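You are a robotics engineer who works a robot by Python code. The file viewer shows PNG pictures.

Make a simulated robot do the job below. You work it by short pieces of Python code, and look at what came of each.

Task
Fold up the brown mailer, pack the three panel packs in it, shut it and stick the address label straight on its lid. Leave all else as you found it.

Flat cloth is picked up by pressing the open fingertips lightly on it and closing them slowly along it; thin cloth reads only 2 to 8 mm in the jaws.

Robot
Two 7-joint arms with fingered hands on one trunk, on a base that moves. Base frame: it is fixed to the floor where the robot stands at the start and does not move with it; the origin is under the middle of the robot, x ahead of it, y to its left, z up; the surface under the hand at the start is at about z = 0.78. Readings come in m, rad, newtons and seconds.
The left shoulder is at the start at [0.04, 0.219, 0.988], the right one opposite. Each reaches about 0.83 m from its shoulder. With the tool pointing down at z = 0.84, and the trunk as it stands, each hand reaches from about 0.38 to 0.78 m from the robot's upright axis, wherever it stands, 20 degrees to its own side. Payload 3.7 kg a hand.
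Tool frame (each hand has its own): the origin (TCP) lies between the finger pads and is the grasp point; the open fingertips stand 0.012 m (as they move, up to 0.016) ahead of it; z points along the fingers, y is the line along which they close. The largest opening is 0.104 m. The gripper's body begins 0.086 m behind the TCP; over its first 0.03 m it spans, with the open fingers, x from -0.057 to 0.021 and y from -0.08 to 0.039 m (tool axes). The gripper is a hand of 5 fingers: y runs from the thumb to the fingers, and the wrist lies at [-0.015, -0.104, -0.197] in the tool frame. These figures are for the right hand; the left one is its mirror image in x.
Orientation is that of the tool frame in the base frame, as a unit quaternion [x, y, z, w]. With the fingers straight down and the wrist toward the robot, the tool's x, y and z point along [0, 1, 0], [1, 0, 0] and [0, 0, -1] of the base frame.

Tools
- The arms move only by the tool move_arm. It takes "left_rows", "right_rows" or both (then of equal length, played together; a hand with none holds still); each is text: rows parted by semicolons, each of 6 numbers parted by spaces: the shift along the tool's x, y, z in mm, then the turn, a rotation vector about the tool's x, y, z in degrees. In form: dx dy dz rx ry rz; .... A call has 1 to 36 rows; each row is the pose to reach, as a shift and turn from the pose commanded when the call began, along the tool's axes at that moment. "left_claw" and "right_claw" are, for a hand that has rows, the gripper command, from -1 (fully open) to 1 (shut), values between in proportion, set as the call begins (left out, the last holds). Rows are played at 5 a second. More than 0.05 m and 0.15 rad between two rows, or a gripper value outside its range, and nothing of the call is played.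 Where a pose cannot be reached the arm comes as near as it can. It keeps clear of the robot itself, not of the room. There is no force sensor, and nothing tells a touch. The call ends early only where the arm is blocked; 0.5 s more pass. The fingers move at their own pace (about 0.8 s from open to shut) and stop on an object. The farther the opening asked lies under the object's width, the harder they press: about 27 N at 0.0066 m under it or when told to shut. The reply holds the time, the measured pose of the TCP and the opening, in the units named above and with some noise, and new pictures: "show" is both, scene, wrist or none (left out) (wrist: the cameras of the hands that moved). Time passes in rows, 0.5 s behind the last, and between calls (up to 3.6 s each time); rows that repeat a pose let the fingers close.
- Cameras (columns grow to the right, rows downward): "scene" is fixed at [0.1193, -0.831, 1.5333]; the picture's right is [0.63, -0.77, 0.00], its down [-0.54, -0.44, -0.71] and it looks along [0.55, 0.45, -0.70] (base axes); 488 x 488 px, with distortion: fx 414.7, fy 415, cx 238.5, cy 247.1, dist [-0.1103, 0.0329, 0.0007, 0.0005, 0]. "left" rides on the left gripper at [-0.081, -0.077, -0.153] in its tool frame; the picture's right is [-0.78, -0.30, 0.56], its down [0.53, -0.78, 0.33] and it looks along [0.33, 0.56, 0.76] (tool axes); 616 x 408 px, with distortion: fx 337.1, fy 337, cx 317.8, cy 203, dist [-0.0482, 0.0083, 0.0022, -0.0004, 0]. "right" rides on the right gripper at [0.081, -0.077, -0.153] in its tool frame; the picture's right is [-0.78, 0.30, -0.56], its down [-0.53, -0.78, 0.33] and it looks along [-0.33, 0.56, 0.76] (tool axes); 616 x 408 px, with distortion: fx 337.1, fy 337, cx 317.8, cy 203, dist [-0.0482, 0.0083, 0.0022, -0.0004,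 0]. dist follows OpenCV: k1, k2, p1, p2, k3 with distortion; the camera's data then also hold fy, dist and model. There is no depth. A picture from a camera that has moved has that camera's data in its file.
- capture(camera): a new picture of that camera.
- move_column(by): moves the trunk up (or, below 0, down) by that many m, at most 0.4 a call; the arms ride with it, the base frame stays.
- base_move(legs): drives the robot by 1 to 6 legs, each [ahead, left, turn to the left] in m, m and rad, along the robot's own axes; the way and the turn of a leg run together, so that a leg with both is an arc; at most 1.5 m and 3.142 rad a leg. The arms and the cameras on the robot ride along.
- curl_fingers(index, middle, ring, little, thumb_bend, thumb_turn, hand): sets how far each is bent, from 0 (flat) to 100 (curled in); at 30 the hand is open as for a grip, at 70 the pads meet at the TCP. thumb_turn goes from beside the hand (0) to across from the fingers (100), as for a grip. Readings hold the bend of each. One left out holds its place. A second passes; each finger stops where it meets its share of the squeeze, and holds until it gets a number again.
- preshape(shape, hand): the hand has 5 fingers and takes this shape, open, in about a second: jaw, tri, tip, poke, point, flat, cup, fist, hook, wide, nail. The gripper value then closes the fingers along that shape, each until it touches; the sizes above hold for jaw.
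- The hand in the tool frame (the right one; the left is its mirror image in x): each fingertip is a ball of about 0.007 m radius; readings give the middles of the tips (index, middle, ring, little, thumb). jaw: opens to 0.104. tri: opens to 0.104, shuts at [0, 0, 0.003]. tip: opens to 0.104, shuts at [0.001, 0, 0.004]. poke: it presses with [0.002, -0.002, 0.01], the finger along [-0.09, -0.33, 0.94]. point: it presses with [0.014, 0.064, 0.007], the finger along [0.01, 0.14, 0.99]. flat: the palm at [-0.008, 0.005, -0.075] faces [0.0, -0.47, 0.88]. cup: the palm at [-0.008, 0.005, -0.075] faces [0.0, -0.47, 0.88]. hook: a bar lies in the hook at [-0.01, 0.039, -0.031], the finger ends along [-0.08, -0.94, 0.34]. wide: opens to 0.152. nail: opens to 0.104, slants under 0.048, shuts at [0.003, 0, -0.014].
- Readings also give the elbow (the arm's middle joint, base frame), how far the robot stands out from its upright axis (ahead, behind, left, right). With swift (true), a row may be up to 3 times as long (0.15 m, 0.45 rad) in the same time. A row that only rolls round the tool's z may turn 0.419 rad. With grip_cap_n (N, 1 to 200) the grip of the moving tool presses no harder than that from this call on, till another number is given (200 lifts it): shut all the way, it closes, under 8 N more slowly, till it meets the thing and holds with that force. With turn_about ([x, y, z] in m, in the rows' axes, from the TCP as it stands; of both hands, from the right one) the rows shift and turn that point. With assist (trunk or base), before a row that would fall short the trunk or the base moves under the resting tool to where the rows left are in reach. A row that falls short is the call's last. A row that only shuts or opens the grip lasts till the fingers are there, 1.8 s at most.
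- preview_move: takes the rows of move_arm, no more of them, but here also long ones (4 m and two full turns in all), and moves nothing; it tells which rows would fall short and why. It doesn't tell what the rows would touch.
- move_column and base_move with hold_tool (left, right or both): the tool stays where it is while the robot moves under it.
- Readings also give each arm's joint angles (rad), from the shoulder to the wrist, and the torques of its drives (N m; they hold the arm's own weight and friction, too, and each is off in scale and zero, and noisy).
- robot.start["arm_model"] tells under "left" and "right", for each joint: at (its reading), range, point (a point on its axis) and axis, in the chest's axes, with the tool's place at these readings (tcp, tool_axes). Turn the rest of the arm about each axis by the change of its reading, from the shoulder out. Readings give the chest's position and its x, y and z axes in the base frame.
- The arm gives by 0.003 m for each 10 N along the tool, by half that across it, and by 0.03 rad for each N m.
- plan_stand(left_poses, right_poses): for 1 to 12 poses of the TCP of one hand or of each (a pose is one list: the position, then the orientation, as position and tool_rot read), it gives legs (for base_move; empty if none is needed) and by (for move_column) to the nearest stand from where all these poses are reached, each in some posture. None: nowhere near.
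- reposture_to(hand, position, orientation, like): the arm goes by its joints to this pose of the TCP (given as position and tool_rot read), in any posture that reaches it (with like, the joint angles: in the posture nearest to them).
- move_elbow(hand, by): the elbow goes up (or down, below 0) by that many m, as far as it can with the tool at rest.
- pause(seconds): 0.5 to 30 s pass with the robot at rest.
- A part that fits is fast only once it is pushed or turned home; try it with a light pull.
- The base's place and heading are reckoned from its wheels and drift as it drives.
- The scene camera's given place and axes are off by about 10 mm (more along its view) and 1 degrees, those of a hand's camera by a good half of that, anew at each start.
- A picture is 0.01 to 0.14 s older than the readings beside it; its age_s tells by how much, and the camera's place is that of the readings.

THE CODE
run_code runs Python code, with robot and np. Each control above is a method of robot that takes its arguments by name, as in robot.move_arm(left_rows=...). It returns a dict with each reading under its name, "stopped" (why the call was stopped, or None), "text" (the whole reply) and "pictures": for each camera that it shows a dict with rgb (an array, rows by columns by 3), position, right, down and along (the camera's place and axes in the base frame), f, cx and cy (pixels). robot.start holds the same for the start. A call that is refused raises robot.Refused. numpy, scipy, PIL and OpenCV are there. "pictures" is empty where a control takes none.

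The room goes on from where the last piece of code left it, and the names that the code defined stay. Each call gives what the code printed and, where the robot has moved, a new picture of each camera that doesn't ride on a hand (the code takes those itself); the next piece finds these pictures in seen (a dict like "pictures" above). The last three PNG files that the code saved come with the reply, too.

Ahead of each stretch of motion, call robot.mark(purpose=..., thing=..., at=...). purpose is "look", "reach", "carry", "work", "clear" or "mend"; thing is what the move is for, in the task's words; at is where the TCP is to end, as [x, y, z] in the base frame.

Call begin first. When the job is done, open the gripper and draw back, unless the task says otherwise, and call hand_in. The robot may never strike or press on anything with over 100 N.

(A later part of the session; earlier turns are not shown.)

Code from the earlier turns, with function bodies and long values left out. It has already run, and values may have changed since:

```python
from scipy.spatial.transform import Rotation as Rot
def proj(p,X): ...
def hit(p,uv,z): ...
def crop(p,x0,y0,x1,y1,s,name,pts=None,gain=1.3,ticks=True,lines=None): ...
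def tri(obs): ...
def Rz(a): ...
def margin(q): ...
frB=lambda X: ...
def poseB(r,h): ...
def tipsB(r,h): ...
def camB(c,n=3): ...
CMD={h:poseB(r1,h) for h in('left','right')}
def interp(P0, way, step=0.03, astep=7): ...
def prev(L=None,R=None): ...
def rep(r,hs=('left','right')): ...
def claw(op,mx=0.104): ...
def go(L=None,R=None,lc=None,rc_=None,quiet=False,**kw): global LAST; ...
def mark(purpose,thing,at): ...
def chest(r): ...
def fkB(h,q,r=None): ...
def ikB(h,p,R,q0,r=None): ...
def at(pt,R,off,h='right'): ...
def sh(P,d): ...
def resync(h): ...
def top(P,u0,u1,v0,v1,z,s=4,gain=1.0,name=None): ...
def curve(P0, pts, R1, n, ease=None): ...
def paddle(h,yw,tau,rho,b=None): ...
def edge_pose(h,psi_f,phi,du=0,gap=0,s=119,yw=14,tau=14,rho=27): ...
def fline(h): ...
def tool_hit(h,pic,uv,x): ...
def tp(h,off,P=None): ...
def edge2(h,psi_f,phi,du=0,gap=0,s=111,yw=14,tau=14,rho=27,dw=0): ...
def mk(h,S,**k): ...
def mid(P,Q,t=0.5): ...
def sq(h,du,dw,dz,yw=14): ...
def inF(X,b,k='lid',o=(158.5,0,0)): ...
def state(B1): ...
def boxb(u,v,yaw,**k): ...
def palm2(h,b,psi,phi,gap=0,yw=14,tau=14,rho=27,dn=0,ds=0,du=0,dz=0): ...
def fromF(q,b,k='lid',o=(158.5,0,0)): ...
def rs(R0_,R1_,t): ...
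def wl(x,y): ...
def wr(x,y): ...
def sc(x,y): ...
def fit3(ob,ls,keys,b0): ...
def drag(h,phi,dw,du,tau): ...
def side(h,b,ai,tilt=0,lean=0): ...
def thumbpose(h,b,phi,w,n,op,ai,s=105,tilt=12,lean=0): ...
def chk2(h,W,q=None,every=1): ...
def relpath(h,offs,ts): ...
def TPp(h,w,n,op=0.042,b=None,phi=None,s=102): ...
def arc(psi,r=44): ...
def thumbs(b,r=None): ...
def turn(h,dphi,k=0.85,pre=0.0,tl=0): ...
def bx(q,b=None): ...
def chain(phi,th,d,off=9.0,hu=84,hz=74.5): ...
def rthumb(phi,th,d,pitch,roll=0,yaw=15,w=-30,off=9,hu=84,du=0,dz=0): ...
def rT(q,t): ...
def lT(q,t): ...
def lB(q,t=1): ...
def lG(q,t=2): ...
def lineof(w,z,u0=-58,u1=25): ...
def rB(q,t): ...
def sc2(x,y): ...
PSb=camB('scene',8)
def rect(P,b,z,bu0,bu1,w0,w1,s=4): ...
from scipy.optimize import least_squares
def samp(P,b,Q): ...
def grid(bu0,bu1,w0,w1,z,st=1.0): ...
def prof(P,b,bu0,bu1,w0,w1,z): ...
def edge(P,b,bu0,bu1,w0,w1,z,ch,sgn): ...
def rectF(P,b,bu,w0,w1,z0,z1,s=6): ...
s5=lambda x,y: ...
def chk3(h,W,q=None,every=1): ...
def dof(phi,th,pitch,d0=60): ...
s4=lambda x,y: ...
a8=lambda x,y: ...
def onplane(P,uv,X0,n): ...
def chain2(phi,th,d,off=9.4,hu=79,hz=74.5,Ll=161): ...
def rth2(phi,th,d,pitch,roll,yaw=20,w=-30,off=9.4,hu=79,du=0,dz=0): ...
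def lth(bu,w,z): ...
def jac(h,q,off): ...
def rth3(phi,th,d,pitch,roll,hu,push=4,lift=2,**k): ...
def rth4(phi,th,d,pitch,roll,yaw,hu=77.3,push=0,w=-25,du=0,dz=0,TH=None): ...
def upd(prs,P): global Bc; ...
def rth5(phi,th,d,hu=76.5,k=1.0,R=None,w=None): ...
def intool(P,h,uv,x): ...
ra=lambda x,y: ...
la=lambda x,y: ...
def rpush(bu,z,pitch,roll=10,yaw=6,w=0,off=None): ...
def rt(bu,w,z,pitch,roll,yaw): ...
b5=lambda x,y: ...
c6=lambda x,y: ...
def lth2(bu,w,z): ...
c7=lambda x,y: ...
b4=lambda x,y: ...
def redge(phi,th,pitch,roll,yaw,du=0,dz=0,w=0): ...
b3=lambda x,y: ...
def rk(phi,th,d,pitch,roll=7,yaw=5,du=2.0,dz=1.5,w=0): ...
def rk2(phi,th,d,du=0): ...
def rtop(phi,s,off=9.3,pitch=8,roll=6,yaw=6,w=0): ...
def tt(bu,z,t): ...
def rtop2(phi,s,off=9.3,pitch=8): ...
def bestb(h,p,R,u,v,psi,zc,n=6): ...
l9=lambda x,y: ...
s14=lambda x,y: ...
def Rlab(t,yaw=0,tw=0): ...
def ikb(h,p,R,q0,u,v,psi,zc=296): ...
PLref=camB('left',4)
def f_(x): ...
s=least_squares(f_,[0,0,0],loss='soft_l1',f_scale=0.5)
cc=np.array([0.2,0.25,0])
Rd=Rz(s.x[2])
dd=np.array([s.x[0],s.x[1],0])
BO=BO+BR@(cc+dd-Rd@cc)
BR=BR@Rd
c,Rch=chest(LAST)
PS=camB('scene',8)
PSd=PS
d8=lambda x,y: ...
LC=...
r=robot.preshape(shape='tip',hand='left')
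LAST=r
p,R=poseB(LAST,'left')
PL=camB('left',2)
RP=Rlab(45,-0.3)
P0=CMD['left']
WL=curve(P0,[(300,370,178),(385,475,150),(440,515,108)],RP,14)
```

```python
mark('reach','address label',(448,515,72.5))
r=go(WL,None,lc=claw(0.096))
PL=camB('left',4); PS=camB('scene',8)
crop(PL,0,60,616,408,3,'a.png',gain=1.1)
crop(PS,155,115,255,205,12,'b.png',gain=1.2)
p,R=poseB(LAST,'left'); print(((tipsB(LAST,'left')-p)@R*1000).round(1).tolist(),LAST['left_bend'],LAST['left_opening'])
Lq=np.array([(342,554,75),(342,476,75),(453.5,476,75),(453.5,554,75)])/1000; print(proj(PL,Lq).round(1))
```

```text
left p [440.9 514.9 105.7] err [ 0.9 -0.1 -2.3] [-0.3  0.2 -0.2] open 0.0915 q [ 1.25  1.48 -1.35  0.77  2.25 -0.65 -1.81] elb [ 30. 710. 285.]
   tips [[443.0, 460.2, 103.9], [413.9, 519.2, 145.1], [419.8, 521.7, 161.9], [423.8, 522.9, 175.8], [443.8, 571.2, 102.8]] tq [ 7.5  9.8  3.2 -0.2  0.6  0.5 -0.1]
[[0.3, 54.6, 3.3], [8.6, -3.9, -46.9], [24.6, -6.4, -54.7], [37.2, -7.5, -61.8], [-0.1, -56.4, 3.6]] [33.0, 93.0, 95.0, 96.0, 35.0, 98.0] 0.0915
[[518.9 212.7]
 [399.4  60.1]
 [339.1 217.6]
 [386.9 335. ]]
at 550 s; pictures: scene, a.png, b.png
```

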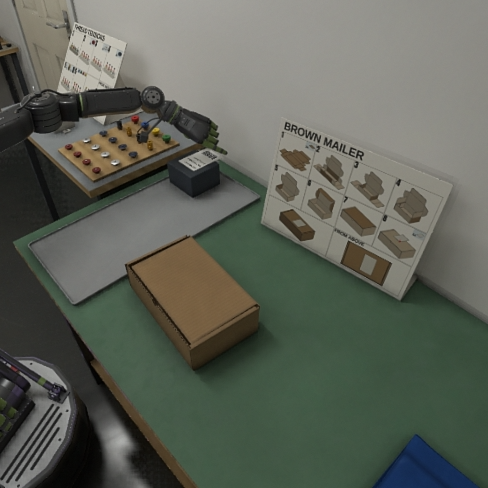

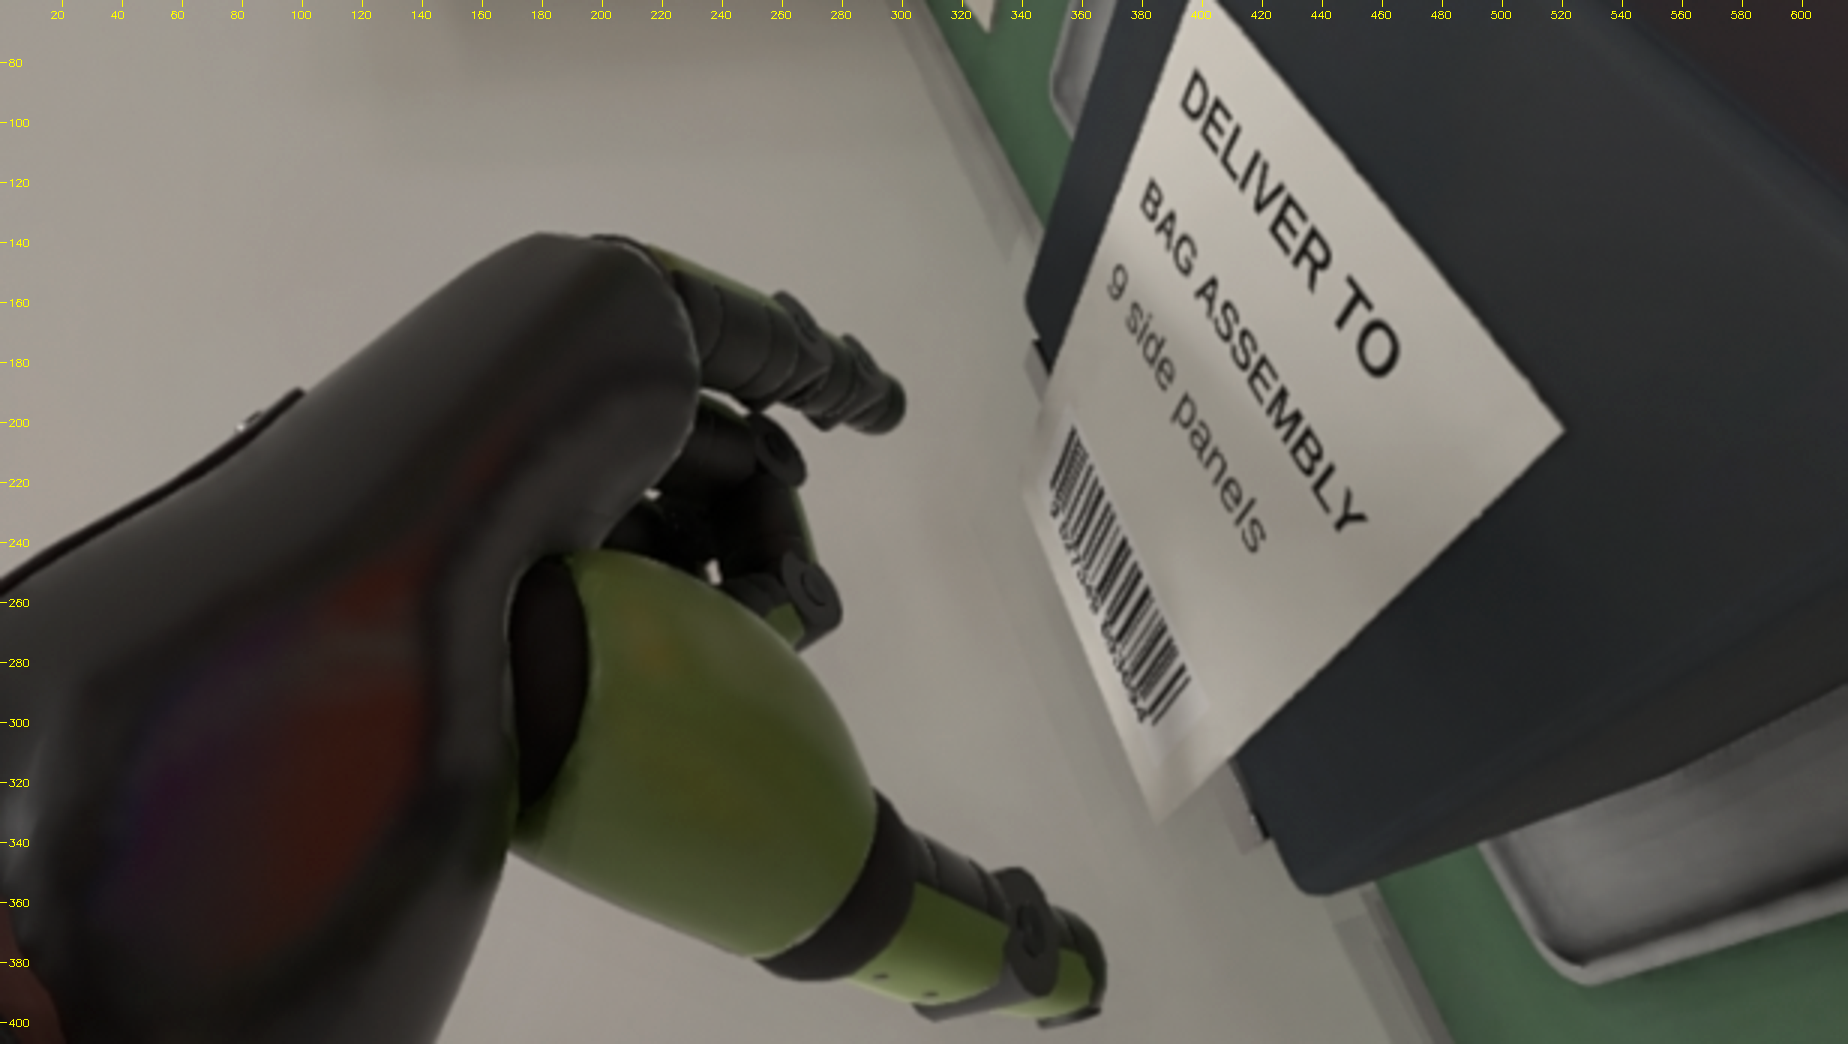

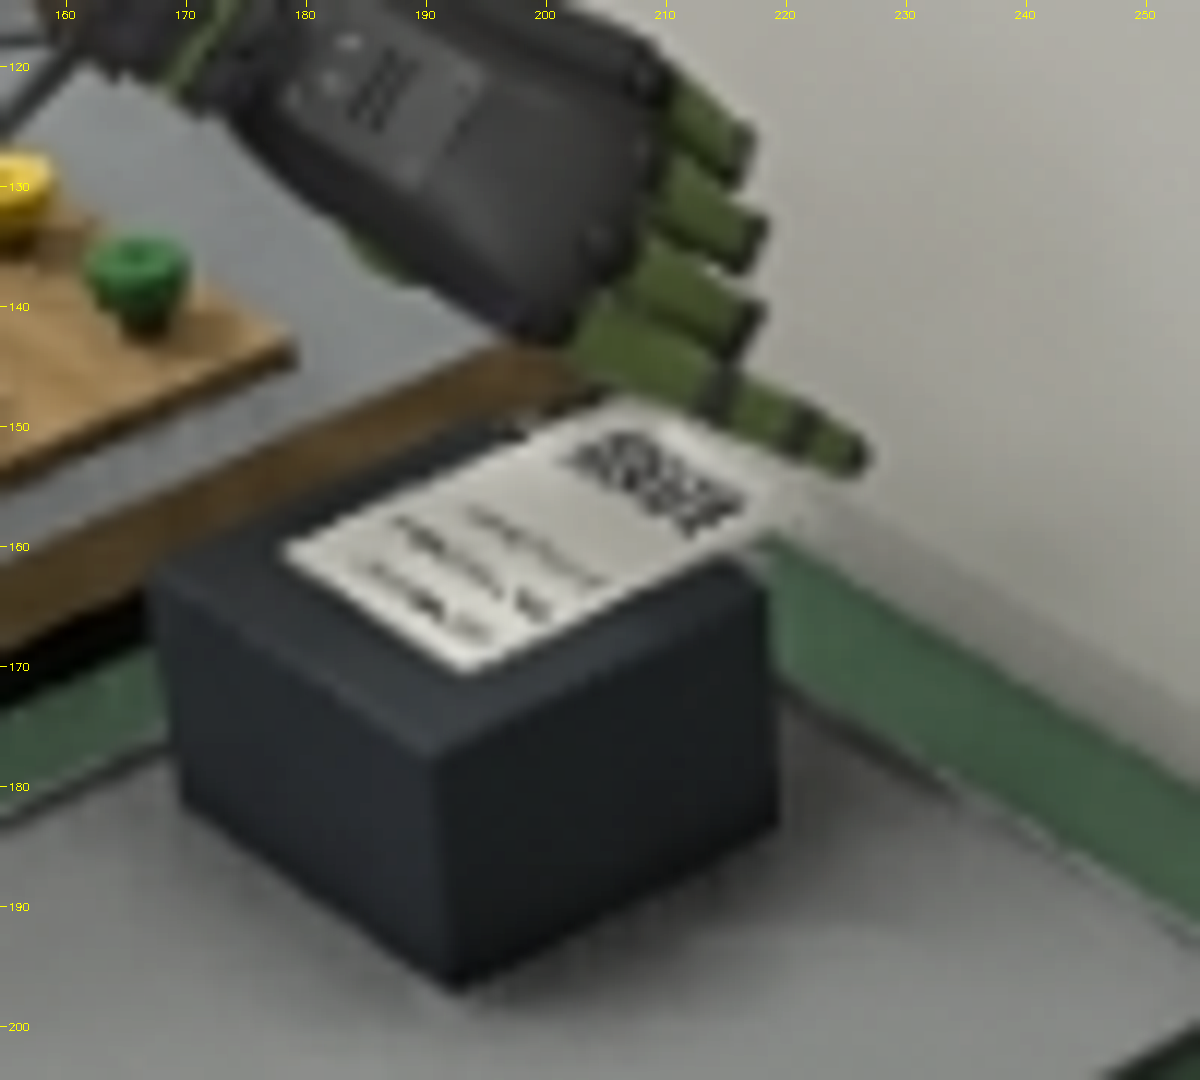

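```python
crop(PL,320,30,540,360,5,'a.png',gain=1.25)
e5=lambda x,y:np.array([320+x/5,30+y/5])
for z in (73,75,77):
    print(z,[ (hit(PL,[np.array(uv)],z/1000)[0]*1000).round(1)[:2].tolist() for uv in ((521.5,203),(340,220),(386.3,333.7))])
print('index in scene', proj(PS,tipsB(LAST,'left')[0]))
```

```text
73 [[340.9, 551.7], [457.8, 475.3], [457.9, 552.4]]
75 [[339.4, 552.5], [453.5, 477.9], [453.6, 553.2]]
77 [[337.9, 553.4], [449.3, 480.6], [449.3, 554.1]]
index in scene [[223.144 152.169]]
at 550 s; pictures: a.png
```

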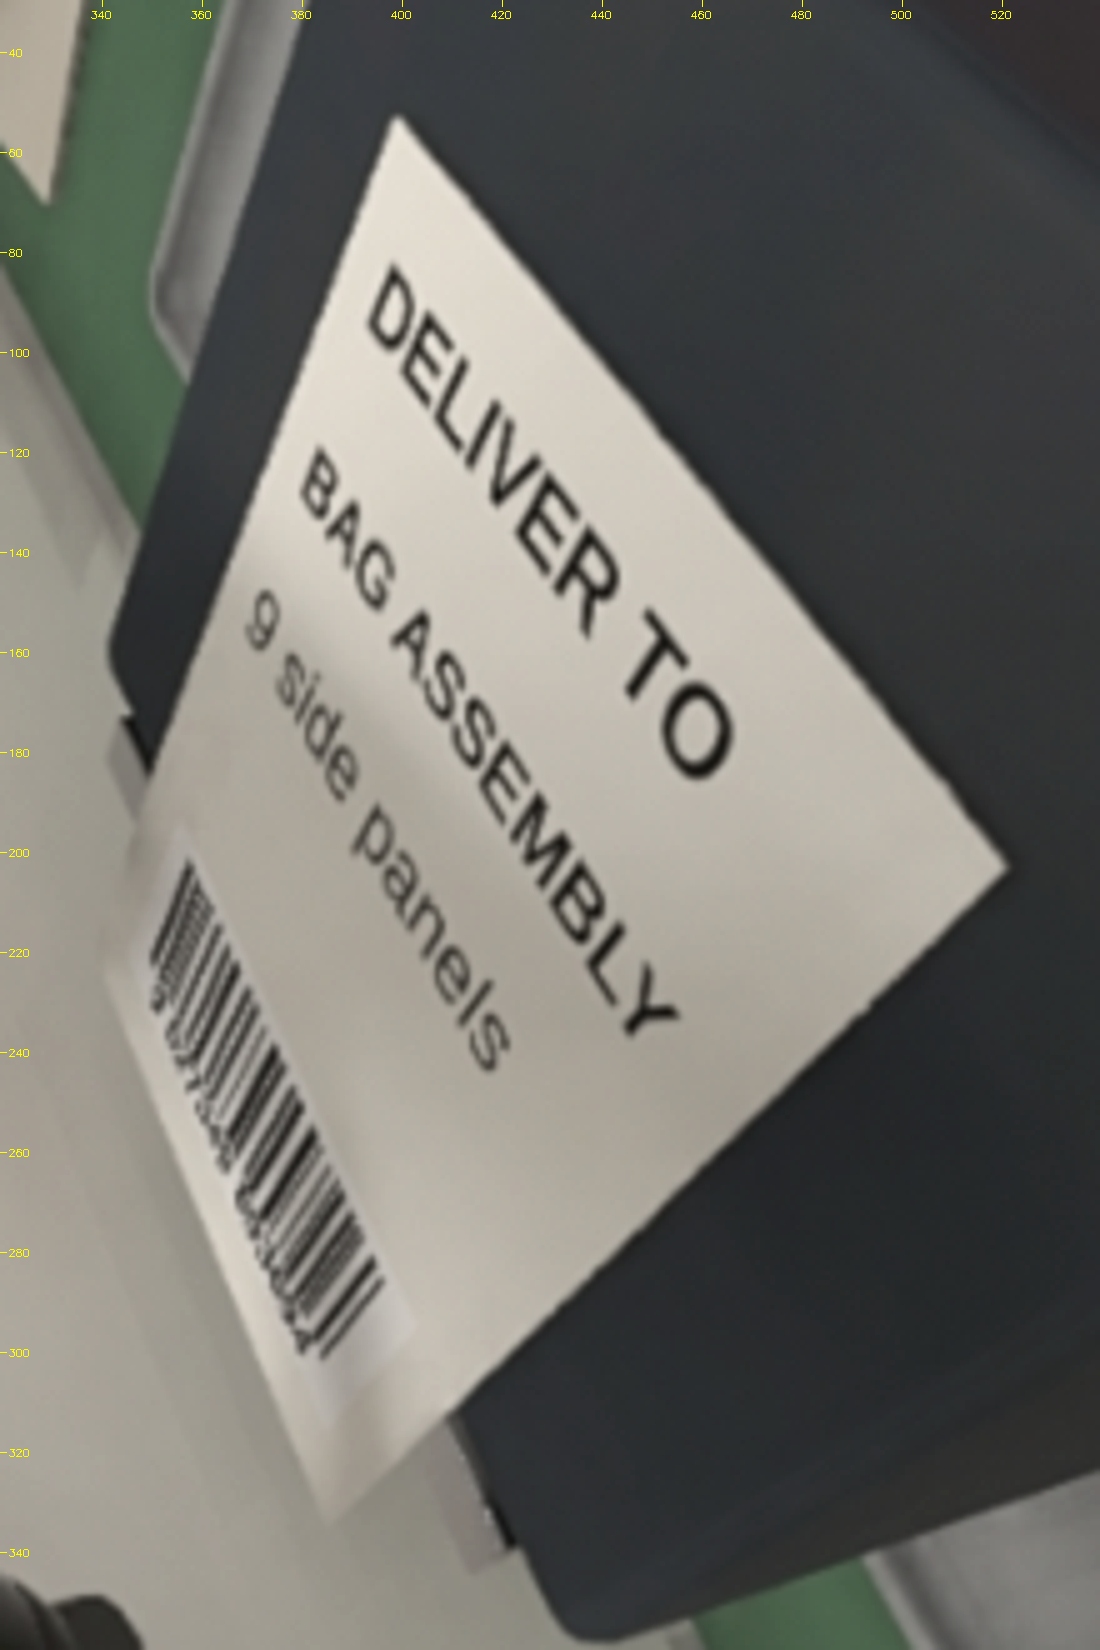

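```python
cs={'NR':(397,113),'NL':(1010,868),'FL':(328,1527),'FR':(100,965)}
for z in (74,75,76):
    P_={k:hit(PL,[e5(*v)],z/1000)[0]*1000 for k,v in cs.items()}
    print(z,{k:v[:2].round(1).tolist() for k,v in P_.items()},'w',np.linalg.norm(P_['NR']-P_['NL']).round(1),np.linalg.norm(P_['FR']-P_['FL']).round(1),'l',np.linalg.norm(P_['NR']-P_['FR']).round(1),np.linalg.norm(P_['NL']-P_['FL']).round(1))
for nm,v in {'step1':(860,1015),'step2':(550,1315),'lipL far':(470,1577),'lipL near':(515,1548),'lipR far':(106,762),'lipR near':(123,717),'block FL':(590,1640)}.items(): print(nm,(hit(PL,[e5(*v)],0.0745)[0]*1000).round(1))
for k,uv in {'NL':(255,358),'NR':(476,506),'FR':(884,316),'FL':(660,180)}.items():
    X,res=tri([(PL,e5(*cs[k])),(PSb,s14(*uv))]); print(k,(X*1000).round(1),res)
for k,uv in {'FL':(243,388),'FR':(811,226)}.items():
    X,res=tri([(PL,e5(*cs[k])),(PLref,l9(*uv))]); print(k,(X*1000).round(1),res)
```

```text
74 {'NR': [340.5, 472.8], 'NL': [340.1, 552.3], 'FL': [457.4, 553.3], 'FR': [457.5, 477.8]} w 79.5 75.5 l 117.1 117.2
75 {'NR': [339.7, 474.2], 'NL': [339.4, 552.8], 'FL': [455.2, 553.7], 'FR': [455.3, 479.1]} w 78.5 74.6 l 115.7 115.8
76 {'NR': [339.0, 475.6], 'NL': [338.7, 553.2], 'FL': [453.1, 554.1], 'FR': [453.1, 480.4]} w 77.6 73.6 l 114.3 114.4
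step1 [354.7 552.7  74.5]
step2 [400.  553.   74.5]
lipL far [431.2 565.9  74.5]
lipL near [421.4 566.1  74.5]
lipR far [431.8 464.1  74.5]
lipR near [423.1 464.4  74.5]
block FL [416.4 575.3  74.5]
NL [340.5 552.6  75.7] [array([-4.4,  2.3]), array([-0.3,  0.3])]
NR [340.4 474.1  75.4] [array([-1.4,  1.2]), array([-0.2,  0.2])]
FR [457.  477.5  73.1] [array([ 1.3, -0.9]), array([ 0.1, -0.4])]
FL [455.5 553.6  74.8] [array([ 0.2, -0.1]), array([-0., -0.])]
FL [452.3 554.   75.8] [array([ 0.7, -0.7]), array([-0.4, -0.3])]
FR [454.5 479.   74.4] [array([ 1.1, -1. ]), array([-0.6, -0.6])]
at 550 s; pictures: none, as the robot has not moved
```

```python
RP=Rlab(45,0.2)
WL=[(np.array(p)/1000,RP) for p in ((446,515.5,96),(448.3,515.7,83),(448.4,515.7,74))]
mark('reach','address label',WL[-1][0]*1000)
r=go(WL,None)
PL=camB('left',4); PS=camB('scene',8)
crop(PL,200,30,520,408,4,'a.png',gain=1.25)
crop(PS,155,115,255,205,12,'b.png',gain=1.2)
p,R=poseB(LAST,'left'); print(((tipsB(LAST,'left')-p)@R*1000).round(1).tolist(),LAST['left_bend'],LAST['left_opening'])
```

```text
left p [448.1 515.   72.7] err [-0.3 -0.7 -1.3] [-0.3  0.2  0.1] open 0.0915 q [ 1.14  1.41 -1.33  0.66  2.41 -0.63 -1.95] elb [ 37. 692. 271.]
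   tips [[450.9, 460.4, 70.9], [421.1, 519.0, 112.1], [427.0, 521.7, 128.8], [430.9, 522.9, 142.8], [450.3, 571.4, 69.8]] tq [ 7.1 11.9  2.6 -0.8  0.7  0.4 -0.1]
[[0.3, 54.6, 3.3], [8.6, -3.9, -46.9], [24.6, -6.4, -54.7], [37.2, -7.5, -61.8], [-0.1, -56.4, 3.6]] [33.0, 93.0, 95.0, 96.0, 35.0, 98.0] 0.0915
at 551 s; pictures: scene, a.png, b.png
```

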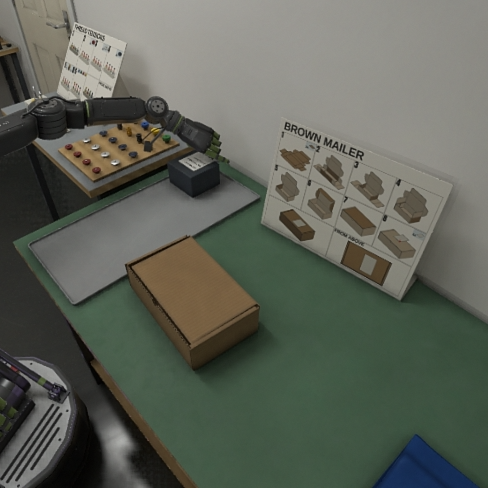

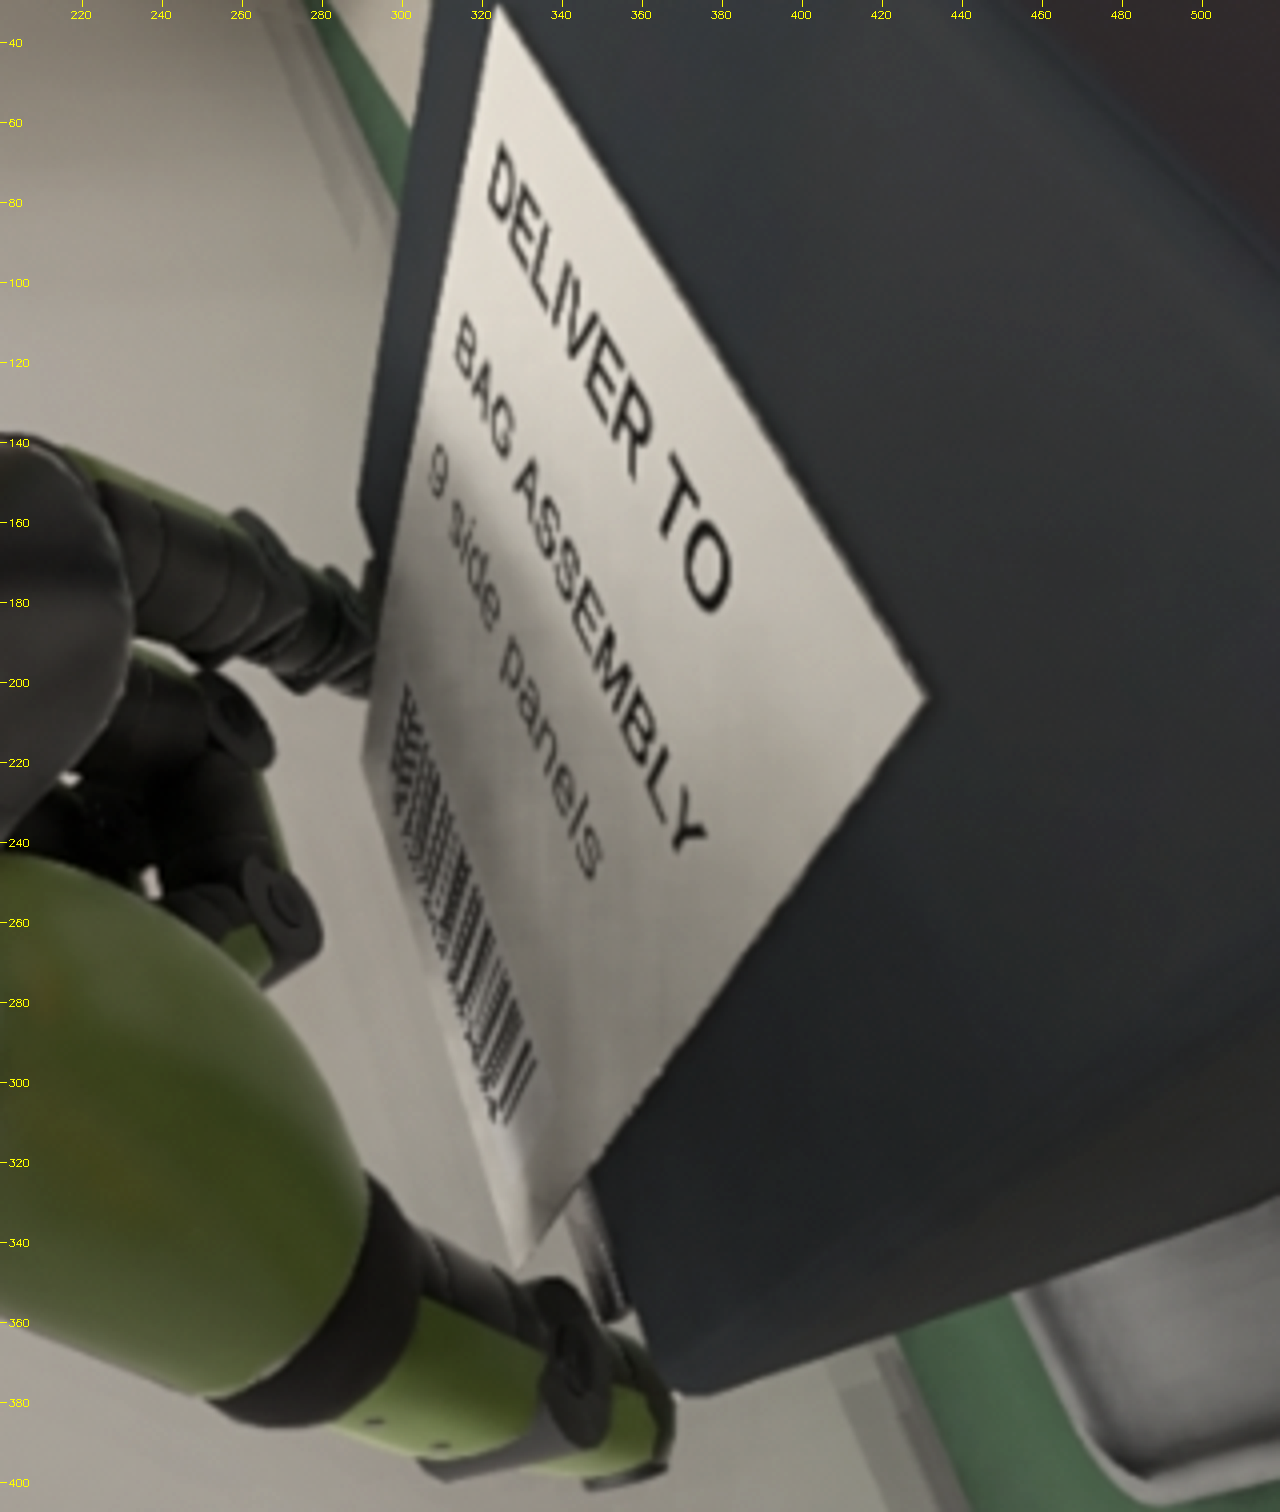

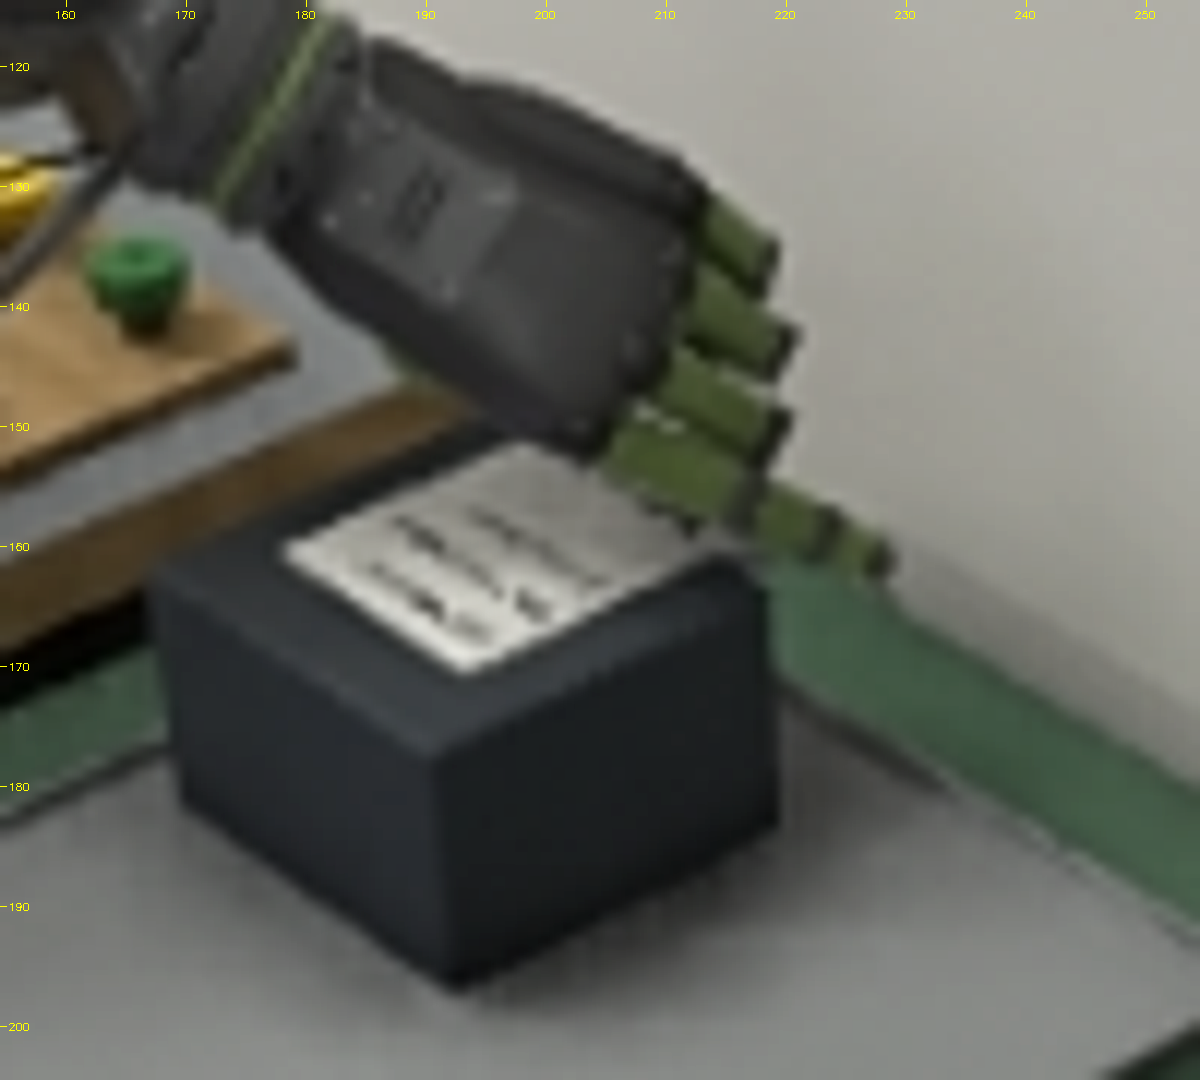

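```python
f4=lambda x,y:np.array([200+x/4,30+y/4])
def fitlab(P,obs,x0,free=(0,1,2,3),W=76.5,Ln=115.0,lines=()):
    # label frame: origin at middle of far end, x toward far, y left
    C={'FL':(0,W/2),'FR':(0,-W/2),'NL':(-Ln,W/2),'NR':(-Ln,-W/2)}
    x0=np.array(x0,float)
    def mk(x):
        y=x0.copy(); y[list(free)]=x; Rm=Rot.from_euler('ZYX',y[3:6],degrees=True).as_matrix(); return y,Rm
    def pt(y,Rm,k): return (y[:3]+Rm@np.array([*C[k],0]))/1000
    def f_(x):
        y,Rm=mk(x); return np.concatenate([proj(p,pt(y,Rm,k))[0]-uv for p,k,uv in obs])
    s=least_squares(f_,x0[list(free)]); y,Rm=mk(s.x); print(y.round(1),'res',s.fun.round(1)); return y,Rm
obs=[(PL,'NR',f4(497,0)),(PL,'NL',f4(931,698)),(PL,'FL',f4(521,1267)),(PL,'FR',f4(362,760))]
y,Rm=fitlab(PL,obs,[454,515,75,0,0,0])
y,Rm=fitlab(PL,obs,[454,515,75,0,0,0],free=range(6))
p,R=poseB(LAST,'left')
print('FL ray on v=554',(onplane(PL,f4(521,1267),np.array([0,0.554,0]),np.array([0,1.,0]))*1000).round(1),'FR ray on v=477.5',(onplane(PL,f4(362,760),np.array([0,0.4775,0]),np.array([0,1.,0]))*1000).round(1))
print('tips px',proj(PL,tipsB(LAST,'left')[[0,4]]).round(1))
```

```text
[452.5 514.9  76.3   0.3   0.    0. ] res [ 1.4  0.9  0.5 -0.7 -1.9  0.6 -1.4 -0.4]
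[452.1 515.1  75.5   0.3   0.7  -0.2] res [-0.   0.2 -0.  -0.1  0.1  0.4 -0.1 -0.6]
FL ray on v=554 [447.6 554.   76.6] FR ray on v=477.5 [452.  477.5  75.7]
tips px [[291.2 196. ]
 [354.6 382.5]]
at 551 s; pictures: none, as the robot has not moved
```

```python
mark('reach','address label',CMD['left'][0]*1000)
r=go([CMD['left']],None,lc=claw(0.069),grip_cap_n=5)
PL=camB('left',4); PS=camB('scene',8)
crop(PL,200,0,520,408,3.7,'a.png',gain=1.25)
p,R=poseB(LAST,'left'); print(((tipsB(LAST,'left')-p)@R*1000).round(1).tolist(),LAST['left_bend'],LAST['left_opening'])
print(robot.preview_move(left_rows='0 0 0 0 0 0')['text'][:400]); print(frB(tipsB(LAST,'left')).round(3))
```

```text
left p [448.  514.6  72.7] err [-0.4 -1.1 -1.3] [-0.3  0.2  0.1] open 0.0648 q [ 1.14  1.41 -1.33  0.66  2.41 -0.63 -1.95] elb [ 37. 692. 271.]
   tips [[450.8, 476.1, 69.5], [417.0, 518.4, 117.2], [423.3, 521.8, 133.1], [426.9, 521.2, 144.8], [450.9, 554.4, 70.0]] tq [ 7.4 11.9  2.5 -1.3  0.5  0.3 -0. ]
[[-0.6, 38.5, 4.3], [9.4, -3.7, -53.4], [25.1, -6.9, -60.2], [35.9, -6.3, -66.0], [0.4, -39.8, 4.0]] [46.0, 97.0, 98.0, 99.0, 44.0, 100.0] 0.0648
every row is in reach
left fingertips at the last pose, as now bent (base frame): [[0.949, -0.093, 0.855], [0.921, -0.046, 0.901], [0.928, -0.044, 0.917], [0.931, -0.045, 0.929], [0.959, -0.015, 0.855]]
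[[ 0.948 -0.094  0.854]
 [ 0.921 -0.047  0.902]
 [ 0.928 -0.044  0.917]
 [ 0.931 -0.045  0.929]
 [ 0.96  -0.016  0.854]]
at 553 s; pictures: scene, a.png
```

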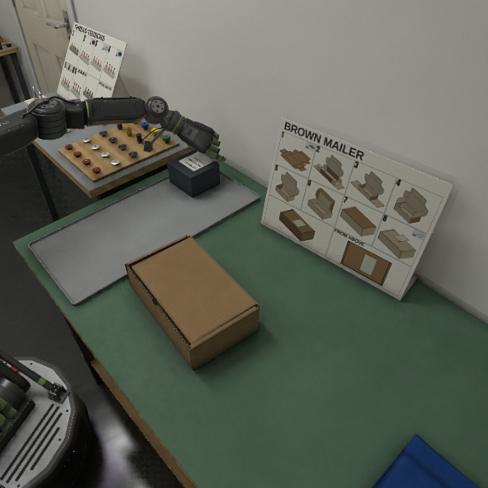

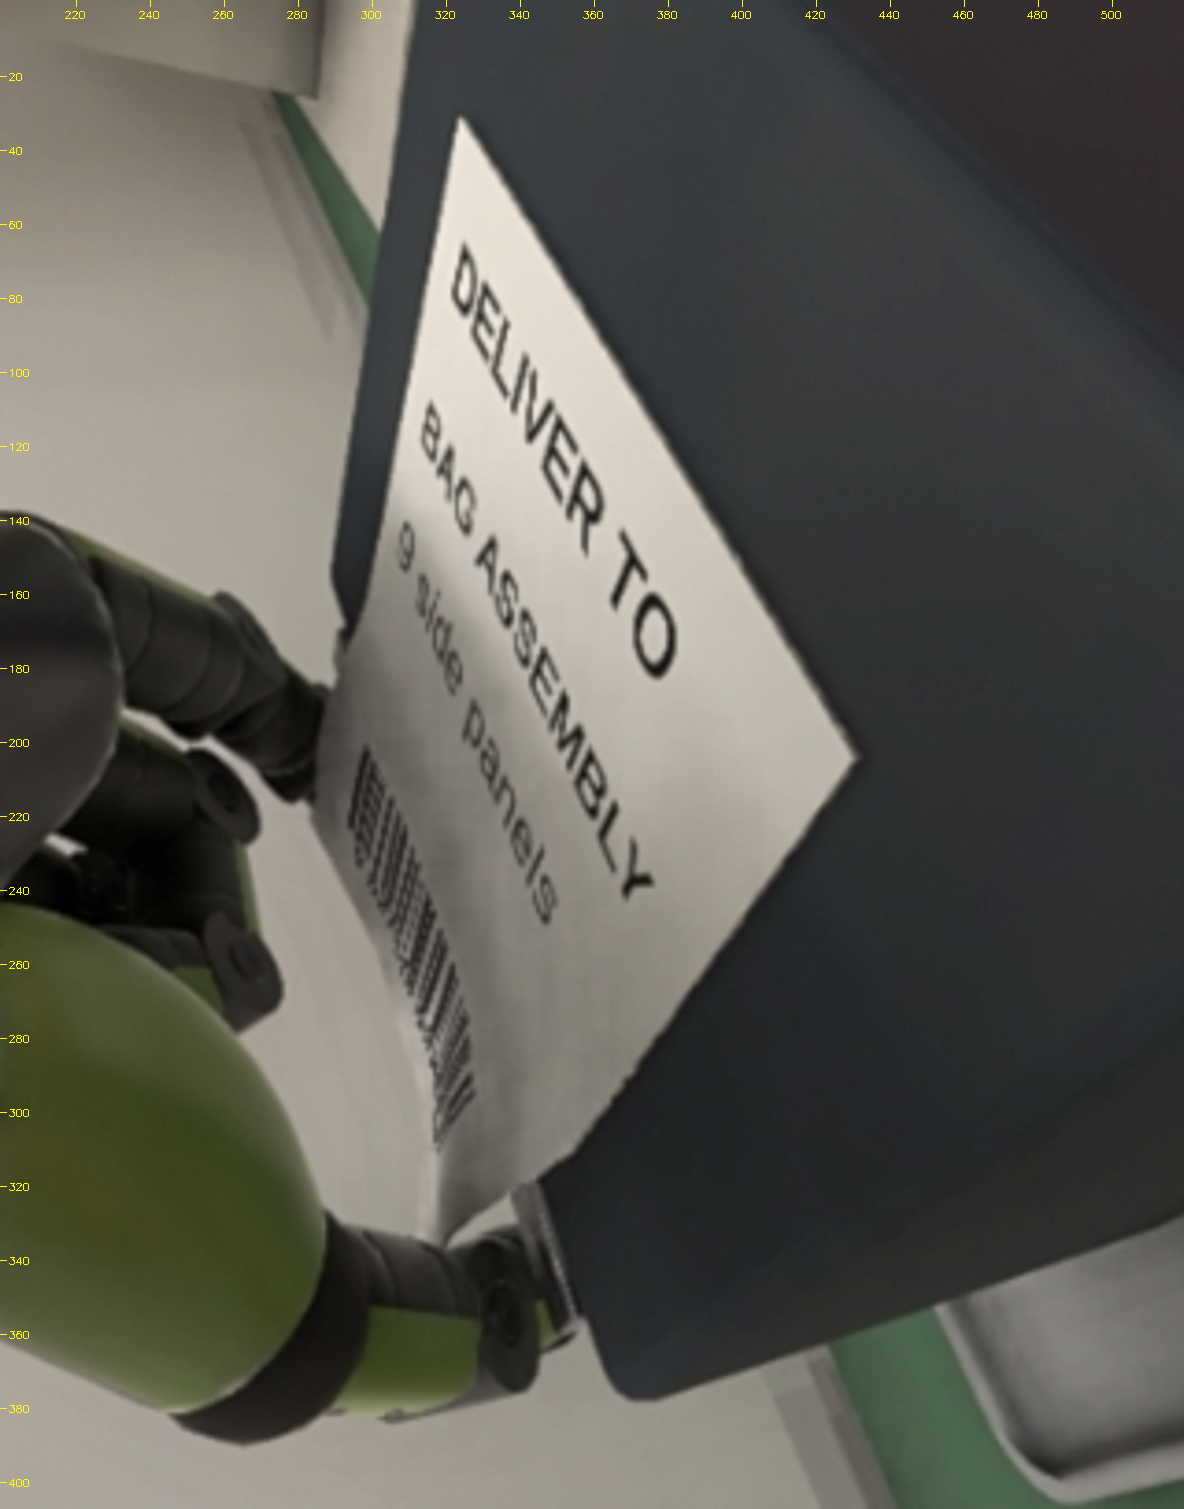

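```python
def Rfar(p,tau,yaw=0): return side('left',{'yaw':yaw},90,90-tau,lean=p)
IX=np.array([0,0.007,0.004])
def ipose(u,v,z,p,tau,yaw=0): return at(np.array([u,v,z])/1000,Rfar(p,tau,yaw),IX,'left')
P0=CMD['left']
for tau in (12,20):
    print('tau',tau)
    W=interp(P0,[sh(P0,[-5,0,45]),ipose(455,515.5,125,9,tau),ipose(462,515.5,70,9,tau),ipose(438,515.5,88,2,tau)])
    q=np.array(LAST['left_joint angles'])
    for i,P in enumerate(W):
        q,e=ikB('left',P[0],P[1],q)
        if i in(5,10,len(W)-5,len(W)-3,len(W)-1): print(' ',(P[0]*1000).round(0),q.round(2),'e %.4f m %.2f'%(e,margin(q).min()),(fkB('left',q)[2][3]*1000).round(0))
    for tgt in (ipose(330,500,220,2,tau),ipose(60,133,190,-10,tau,-6),ipose(60,133,170,-30,tau,-6),ipose(115,127,88,-30,tau,-6),ipose(115,127,88,-45,tau,-6)):
        W=interp(W[-1],[tgt])
        for P in W: q,e=ikB('left',P[0],P[1],q)
        print(' ',(P[0]*1000).round(0),q.round(2),'e %.4f m %.2f'%(e,margin(q).min()),(fkB('left',q)[2][3]*1000).round(0))
```

```text
tau 12
  [445. 516. 121.] [ 1.33  1.5  -1.39  0.86  1.92 -0.55 -1.07] e 0.0000 m 0.82 [ 34. 715. 288.]
  [446. 516. 124.] [ 1.4   1.48 -1.42  0.88  1.49 -0.59 -0.16] e 0.0001 m 0.84 [ 36. 708. 289.]
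  [447. 516. 128.] [ 1.47  1.4  -1.41  0.77  1.27 -0.8   0.61] e 0.0000 m 0.74 [ 44. 684. 291.]
  [454. 516.  73.] [ 1.33  1.34 -1.45  0.67  1.4  -0.65  0.58] e 0.0000 m 0.63 [ 46. 669. 276.]
  [431. 516.  92.] [ 1.42  1.37 -1.42  0.71  1.4  -0.85  0.55] e 0.0000 m 0.68 [ 45. 676. 285.]
  [323. 501. 224.] [ 1.67  1.61 -1.27  1.4   1.11 -1.36  0.89] e 0.0000 m 0.65 [ 19. 749. 301.]
  [ 54. 134. 195.] [ 1.64  0.72 -1.34  1.4   1.08 -1.7   1.64] e 0.0000 m 0.31 [ 25. 477. 317.]
  [ 56. 134. 177.] [ 1.59  0.69 -1.24  1.1   1.33 -1.69  1.47] e 0.0001 m 0.32 [ 20. 466. 307.]
  [111. 128.  95.] [ 1.48  0.65 -1.27  0.84  1.29 -1.5   1.27] e 0.0001 m 0.51 [ 14. 454. 277.]
  [113. 128.  96.] [ 1.56  0.38 -1.21  0.13  1.42 -1.58  0.87] e 0.0049 m 0.10 [-36. 385. 300.]
tau 20
  [445. 516. 121.] [ 1.32  1.49 -1.38  0.81  2.02 -0.58 -1.16] e 0.0001 m 0.78 [ 35. 713. 287.]
  [446. 517. 124.] [ 1.39  1.48 -1.42  0.82  1.72 -0.57 -0.32] e 0.0001 m 0.79 [ 36. 709. 289.]
  [447. 517. 128.] [ 1.46  1.44 -1.44  0.77  1.49 -0.7   0.53] e 0.0001 m 0.73 [ 40. 697. 290.]
  [454. 517.  73.] [ 1.3   1.38 -1.48  0.65  1.69 -0.56  0.43] e 0.0001 m 0.61 [ 44. 680. 275.]
  [431. 517.  92.] [ 1.4   1.41 -1.46  0.71  1.62 -0.76  0.49] e 0.0000 m 0.68 [ 42. 690. 285.]
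  [323. 501. 224.] [ 1.64  1.68 -1.28  1.42  1.21 -1.23  0.92] e 0.0000 m 0.78 [  9. 769. 299.]
  [ 54. 135. 195.] [ 1.62  0.81 -1.34  1.52  1.08 -1.59  1.76] e 0.0000 m 0.42 [ 35. 503. 312.]
  [ 56. 135. 177.] [ 1.57  0.79 -1.25  1.25  1.36 -1.57  1.6 ] e 0.0000 m 0.43 [ 33. 495. 301.]
  [111. 129.  95.] [ 1.44  0.76 -1.28  1.02  1.33 -1.39  1.41] e 0.0001 m 0.62 [ 29. 487. 270.]
  [113. 129.  96.] [ 1.47  0.61 -1.21  0.58  1.52 -1.51  1.16] e 0.0001 m 0.50 [  8. 445. 275.]
at 553 s; pictures: none, as the robot has not moved
```

```python
PL=camB('left',3); PS=camB('scene',3)
crop(PL,0,0,616,408,2,'a.png',gain=1.0)
crop(PS,0,0,488,488,2,'b.png',gain=1.0)
print(tipsB(LAST,'left')*1000)
```

```text
[[450.756 476.105  69.501]
 [416.985 518.437 117.226]
 [423.313 521.76  133.097]
 [426.887 521.245 144.827]
 [450.902 554.41   69.955]]
at 553 s; pictures: a.png, b.png
```

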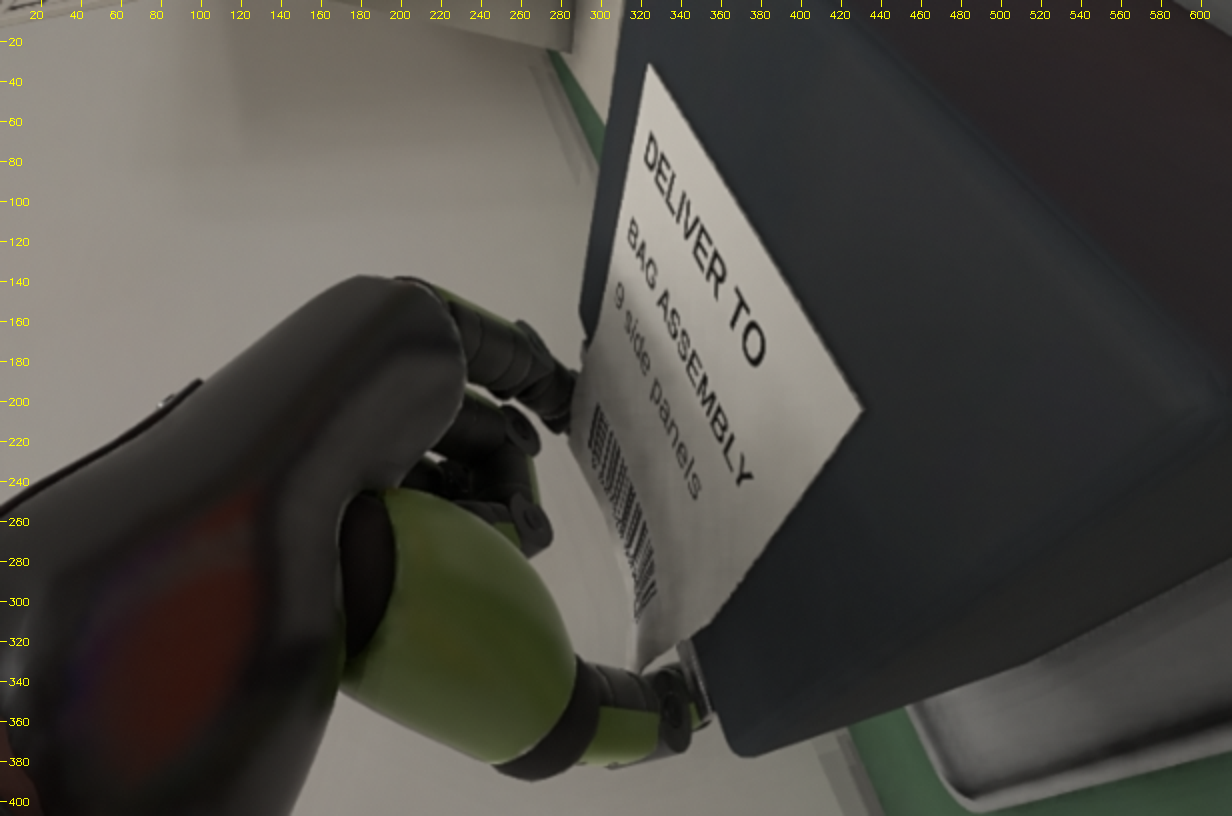

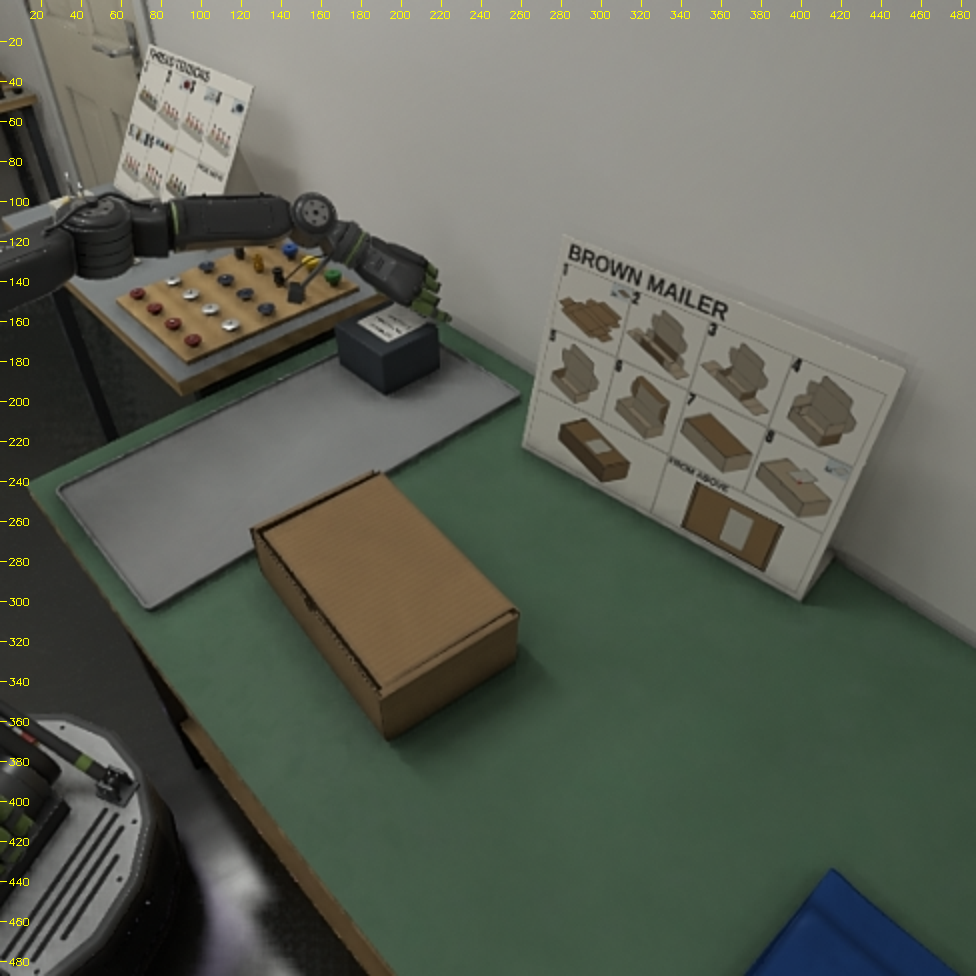

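```python
P0=CMD['left']
W=interp(P0,[(P0[0]+[0,0,0.030],P0[1],2)])
P1=ipose(455,515.5,128,9,20)
W2=curve(W[-1],[(P1[0]*1000+W[-1][0]*1000)/2+[0,0,14],P1[0]*1000],P1[1],14)
print(np.degrees(np.linalg.norm(Rot.from_matrix(P1[1]@P0[1].T).as_rotvec())))
q=chk2('left',W+W2,every=2)
prev(L=W+W2)
print(P1[1].round(2))
```

```text
102.58821690410089
  [448. 516. 104.] [ 1.24  1.45 -1.34  0.72  2.25 -0.66 -1.84] e 0.0000 m 0.61 elb [ 38. 701. 280.]
  [449. 515. 111.] [ 1.29  1.45 -1.36  0.74  2.17 -0.61 -1.51] e 0.0001 m 0.70 elb [ 38. 703. 283.]
  [450. 514. 118.] [ 1.34  1.46 -1.39  0.76  2.04 -0.58 -1.15] e 0.0002 m 0.73 elb [ 38. 703. 285.]
  [450. 513. 124.] [ 1.39  1.46 -1.42  0.77  1.9  -0.57 -0.78] e 0.0002 m 0.74 elb [ 38. 703. 288.]
  [450. 513. 129.] [ 1.43  1.45 -1.45  0.78  1.76 -0.58 -0.42] e 0.0002 m 0.74 elb [ 39. 702. 289.]
  [450. 514. 132.] [ 1.47  1.45 -1.46  0.78  1.64 -0.61 -0.07] e 0.0001 m 0.74 elb [ 39. 700. 291.]
  [449. 515. 132.] [ 1.49  1.44 -1.48  0.77  1.55 -0.66  0.24] e 0.0001 m 0.74 elb [ 40. 698. 292.]
  [447. 517. 131.] [ 1.5   1.44 -1.48  0.77  1.5  -0.71  0.53] e 0.0001 m 0.73 elb [ 40. 697. 292.]
 max step 0.19
every row is in reach
left fingertips at the last pose, as now bent (base frame): [[0.988, -0.06, 0.916], [0.943, -0.025, 0.96], [0.943, -0.008, 0.96], [0.945, 0.005, 0.962], [0.912, -0.049, 0.905]]
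[[ 0.05  0.99  0.15]
 [ 0.94  0.   -0.34]
 [-0.34  0.16 -0.93]]
at 553 s; pictures: scene
```

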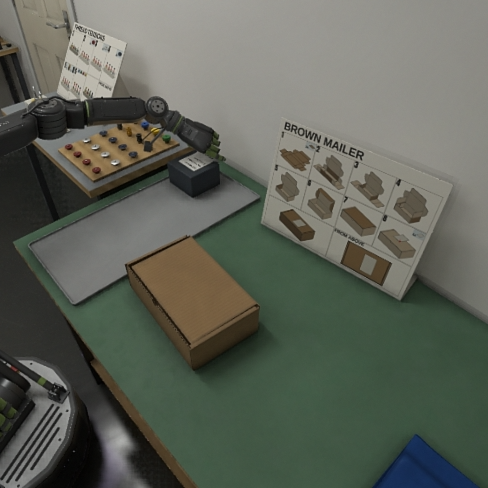

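```python
P0=CMD['left']
mark('mend','address label',P0[0]+[0,0,0.045])
r=go(L=[P0,P0,P0,P0,P0],lc=claw(0.098),grip_cap_n=10)
print(r['left_bend'])
PL=camB('left',2); crop(PL,0,0,616,408,2,'a.png',gain=1.0);
```

```text
left p [448.1 515.3  72.6] err [-0.3 -0.4 -1.4] [-0.2  0.2  0.1] open 0.0941 q [ 1.14  1.41 -1.33  0.66  2.41 -0.63 -1.95] elb [ 37. 692. 271.]
   tips [[450.7, 463.3, 68.9], [420.8, 520.1, 112.9], [426.2, 522.7, 129.8], [429.7, 523.4, 143.3], [449.6, 571.6, 70.9]] tq [ 7.5 11.6  2.8 -1.   0.8  0.4 -0.1]
[34.0, 93.0, 95.0, 96.0, 35.0, 98.0]
at 555 s; pictures: scene, a.png
```

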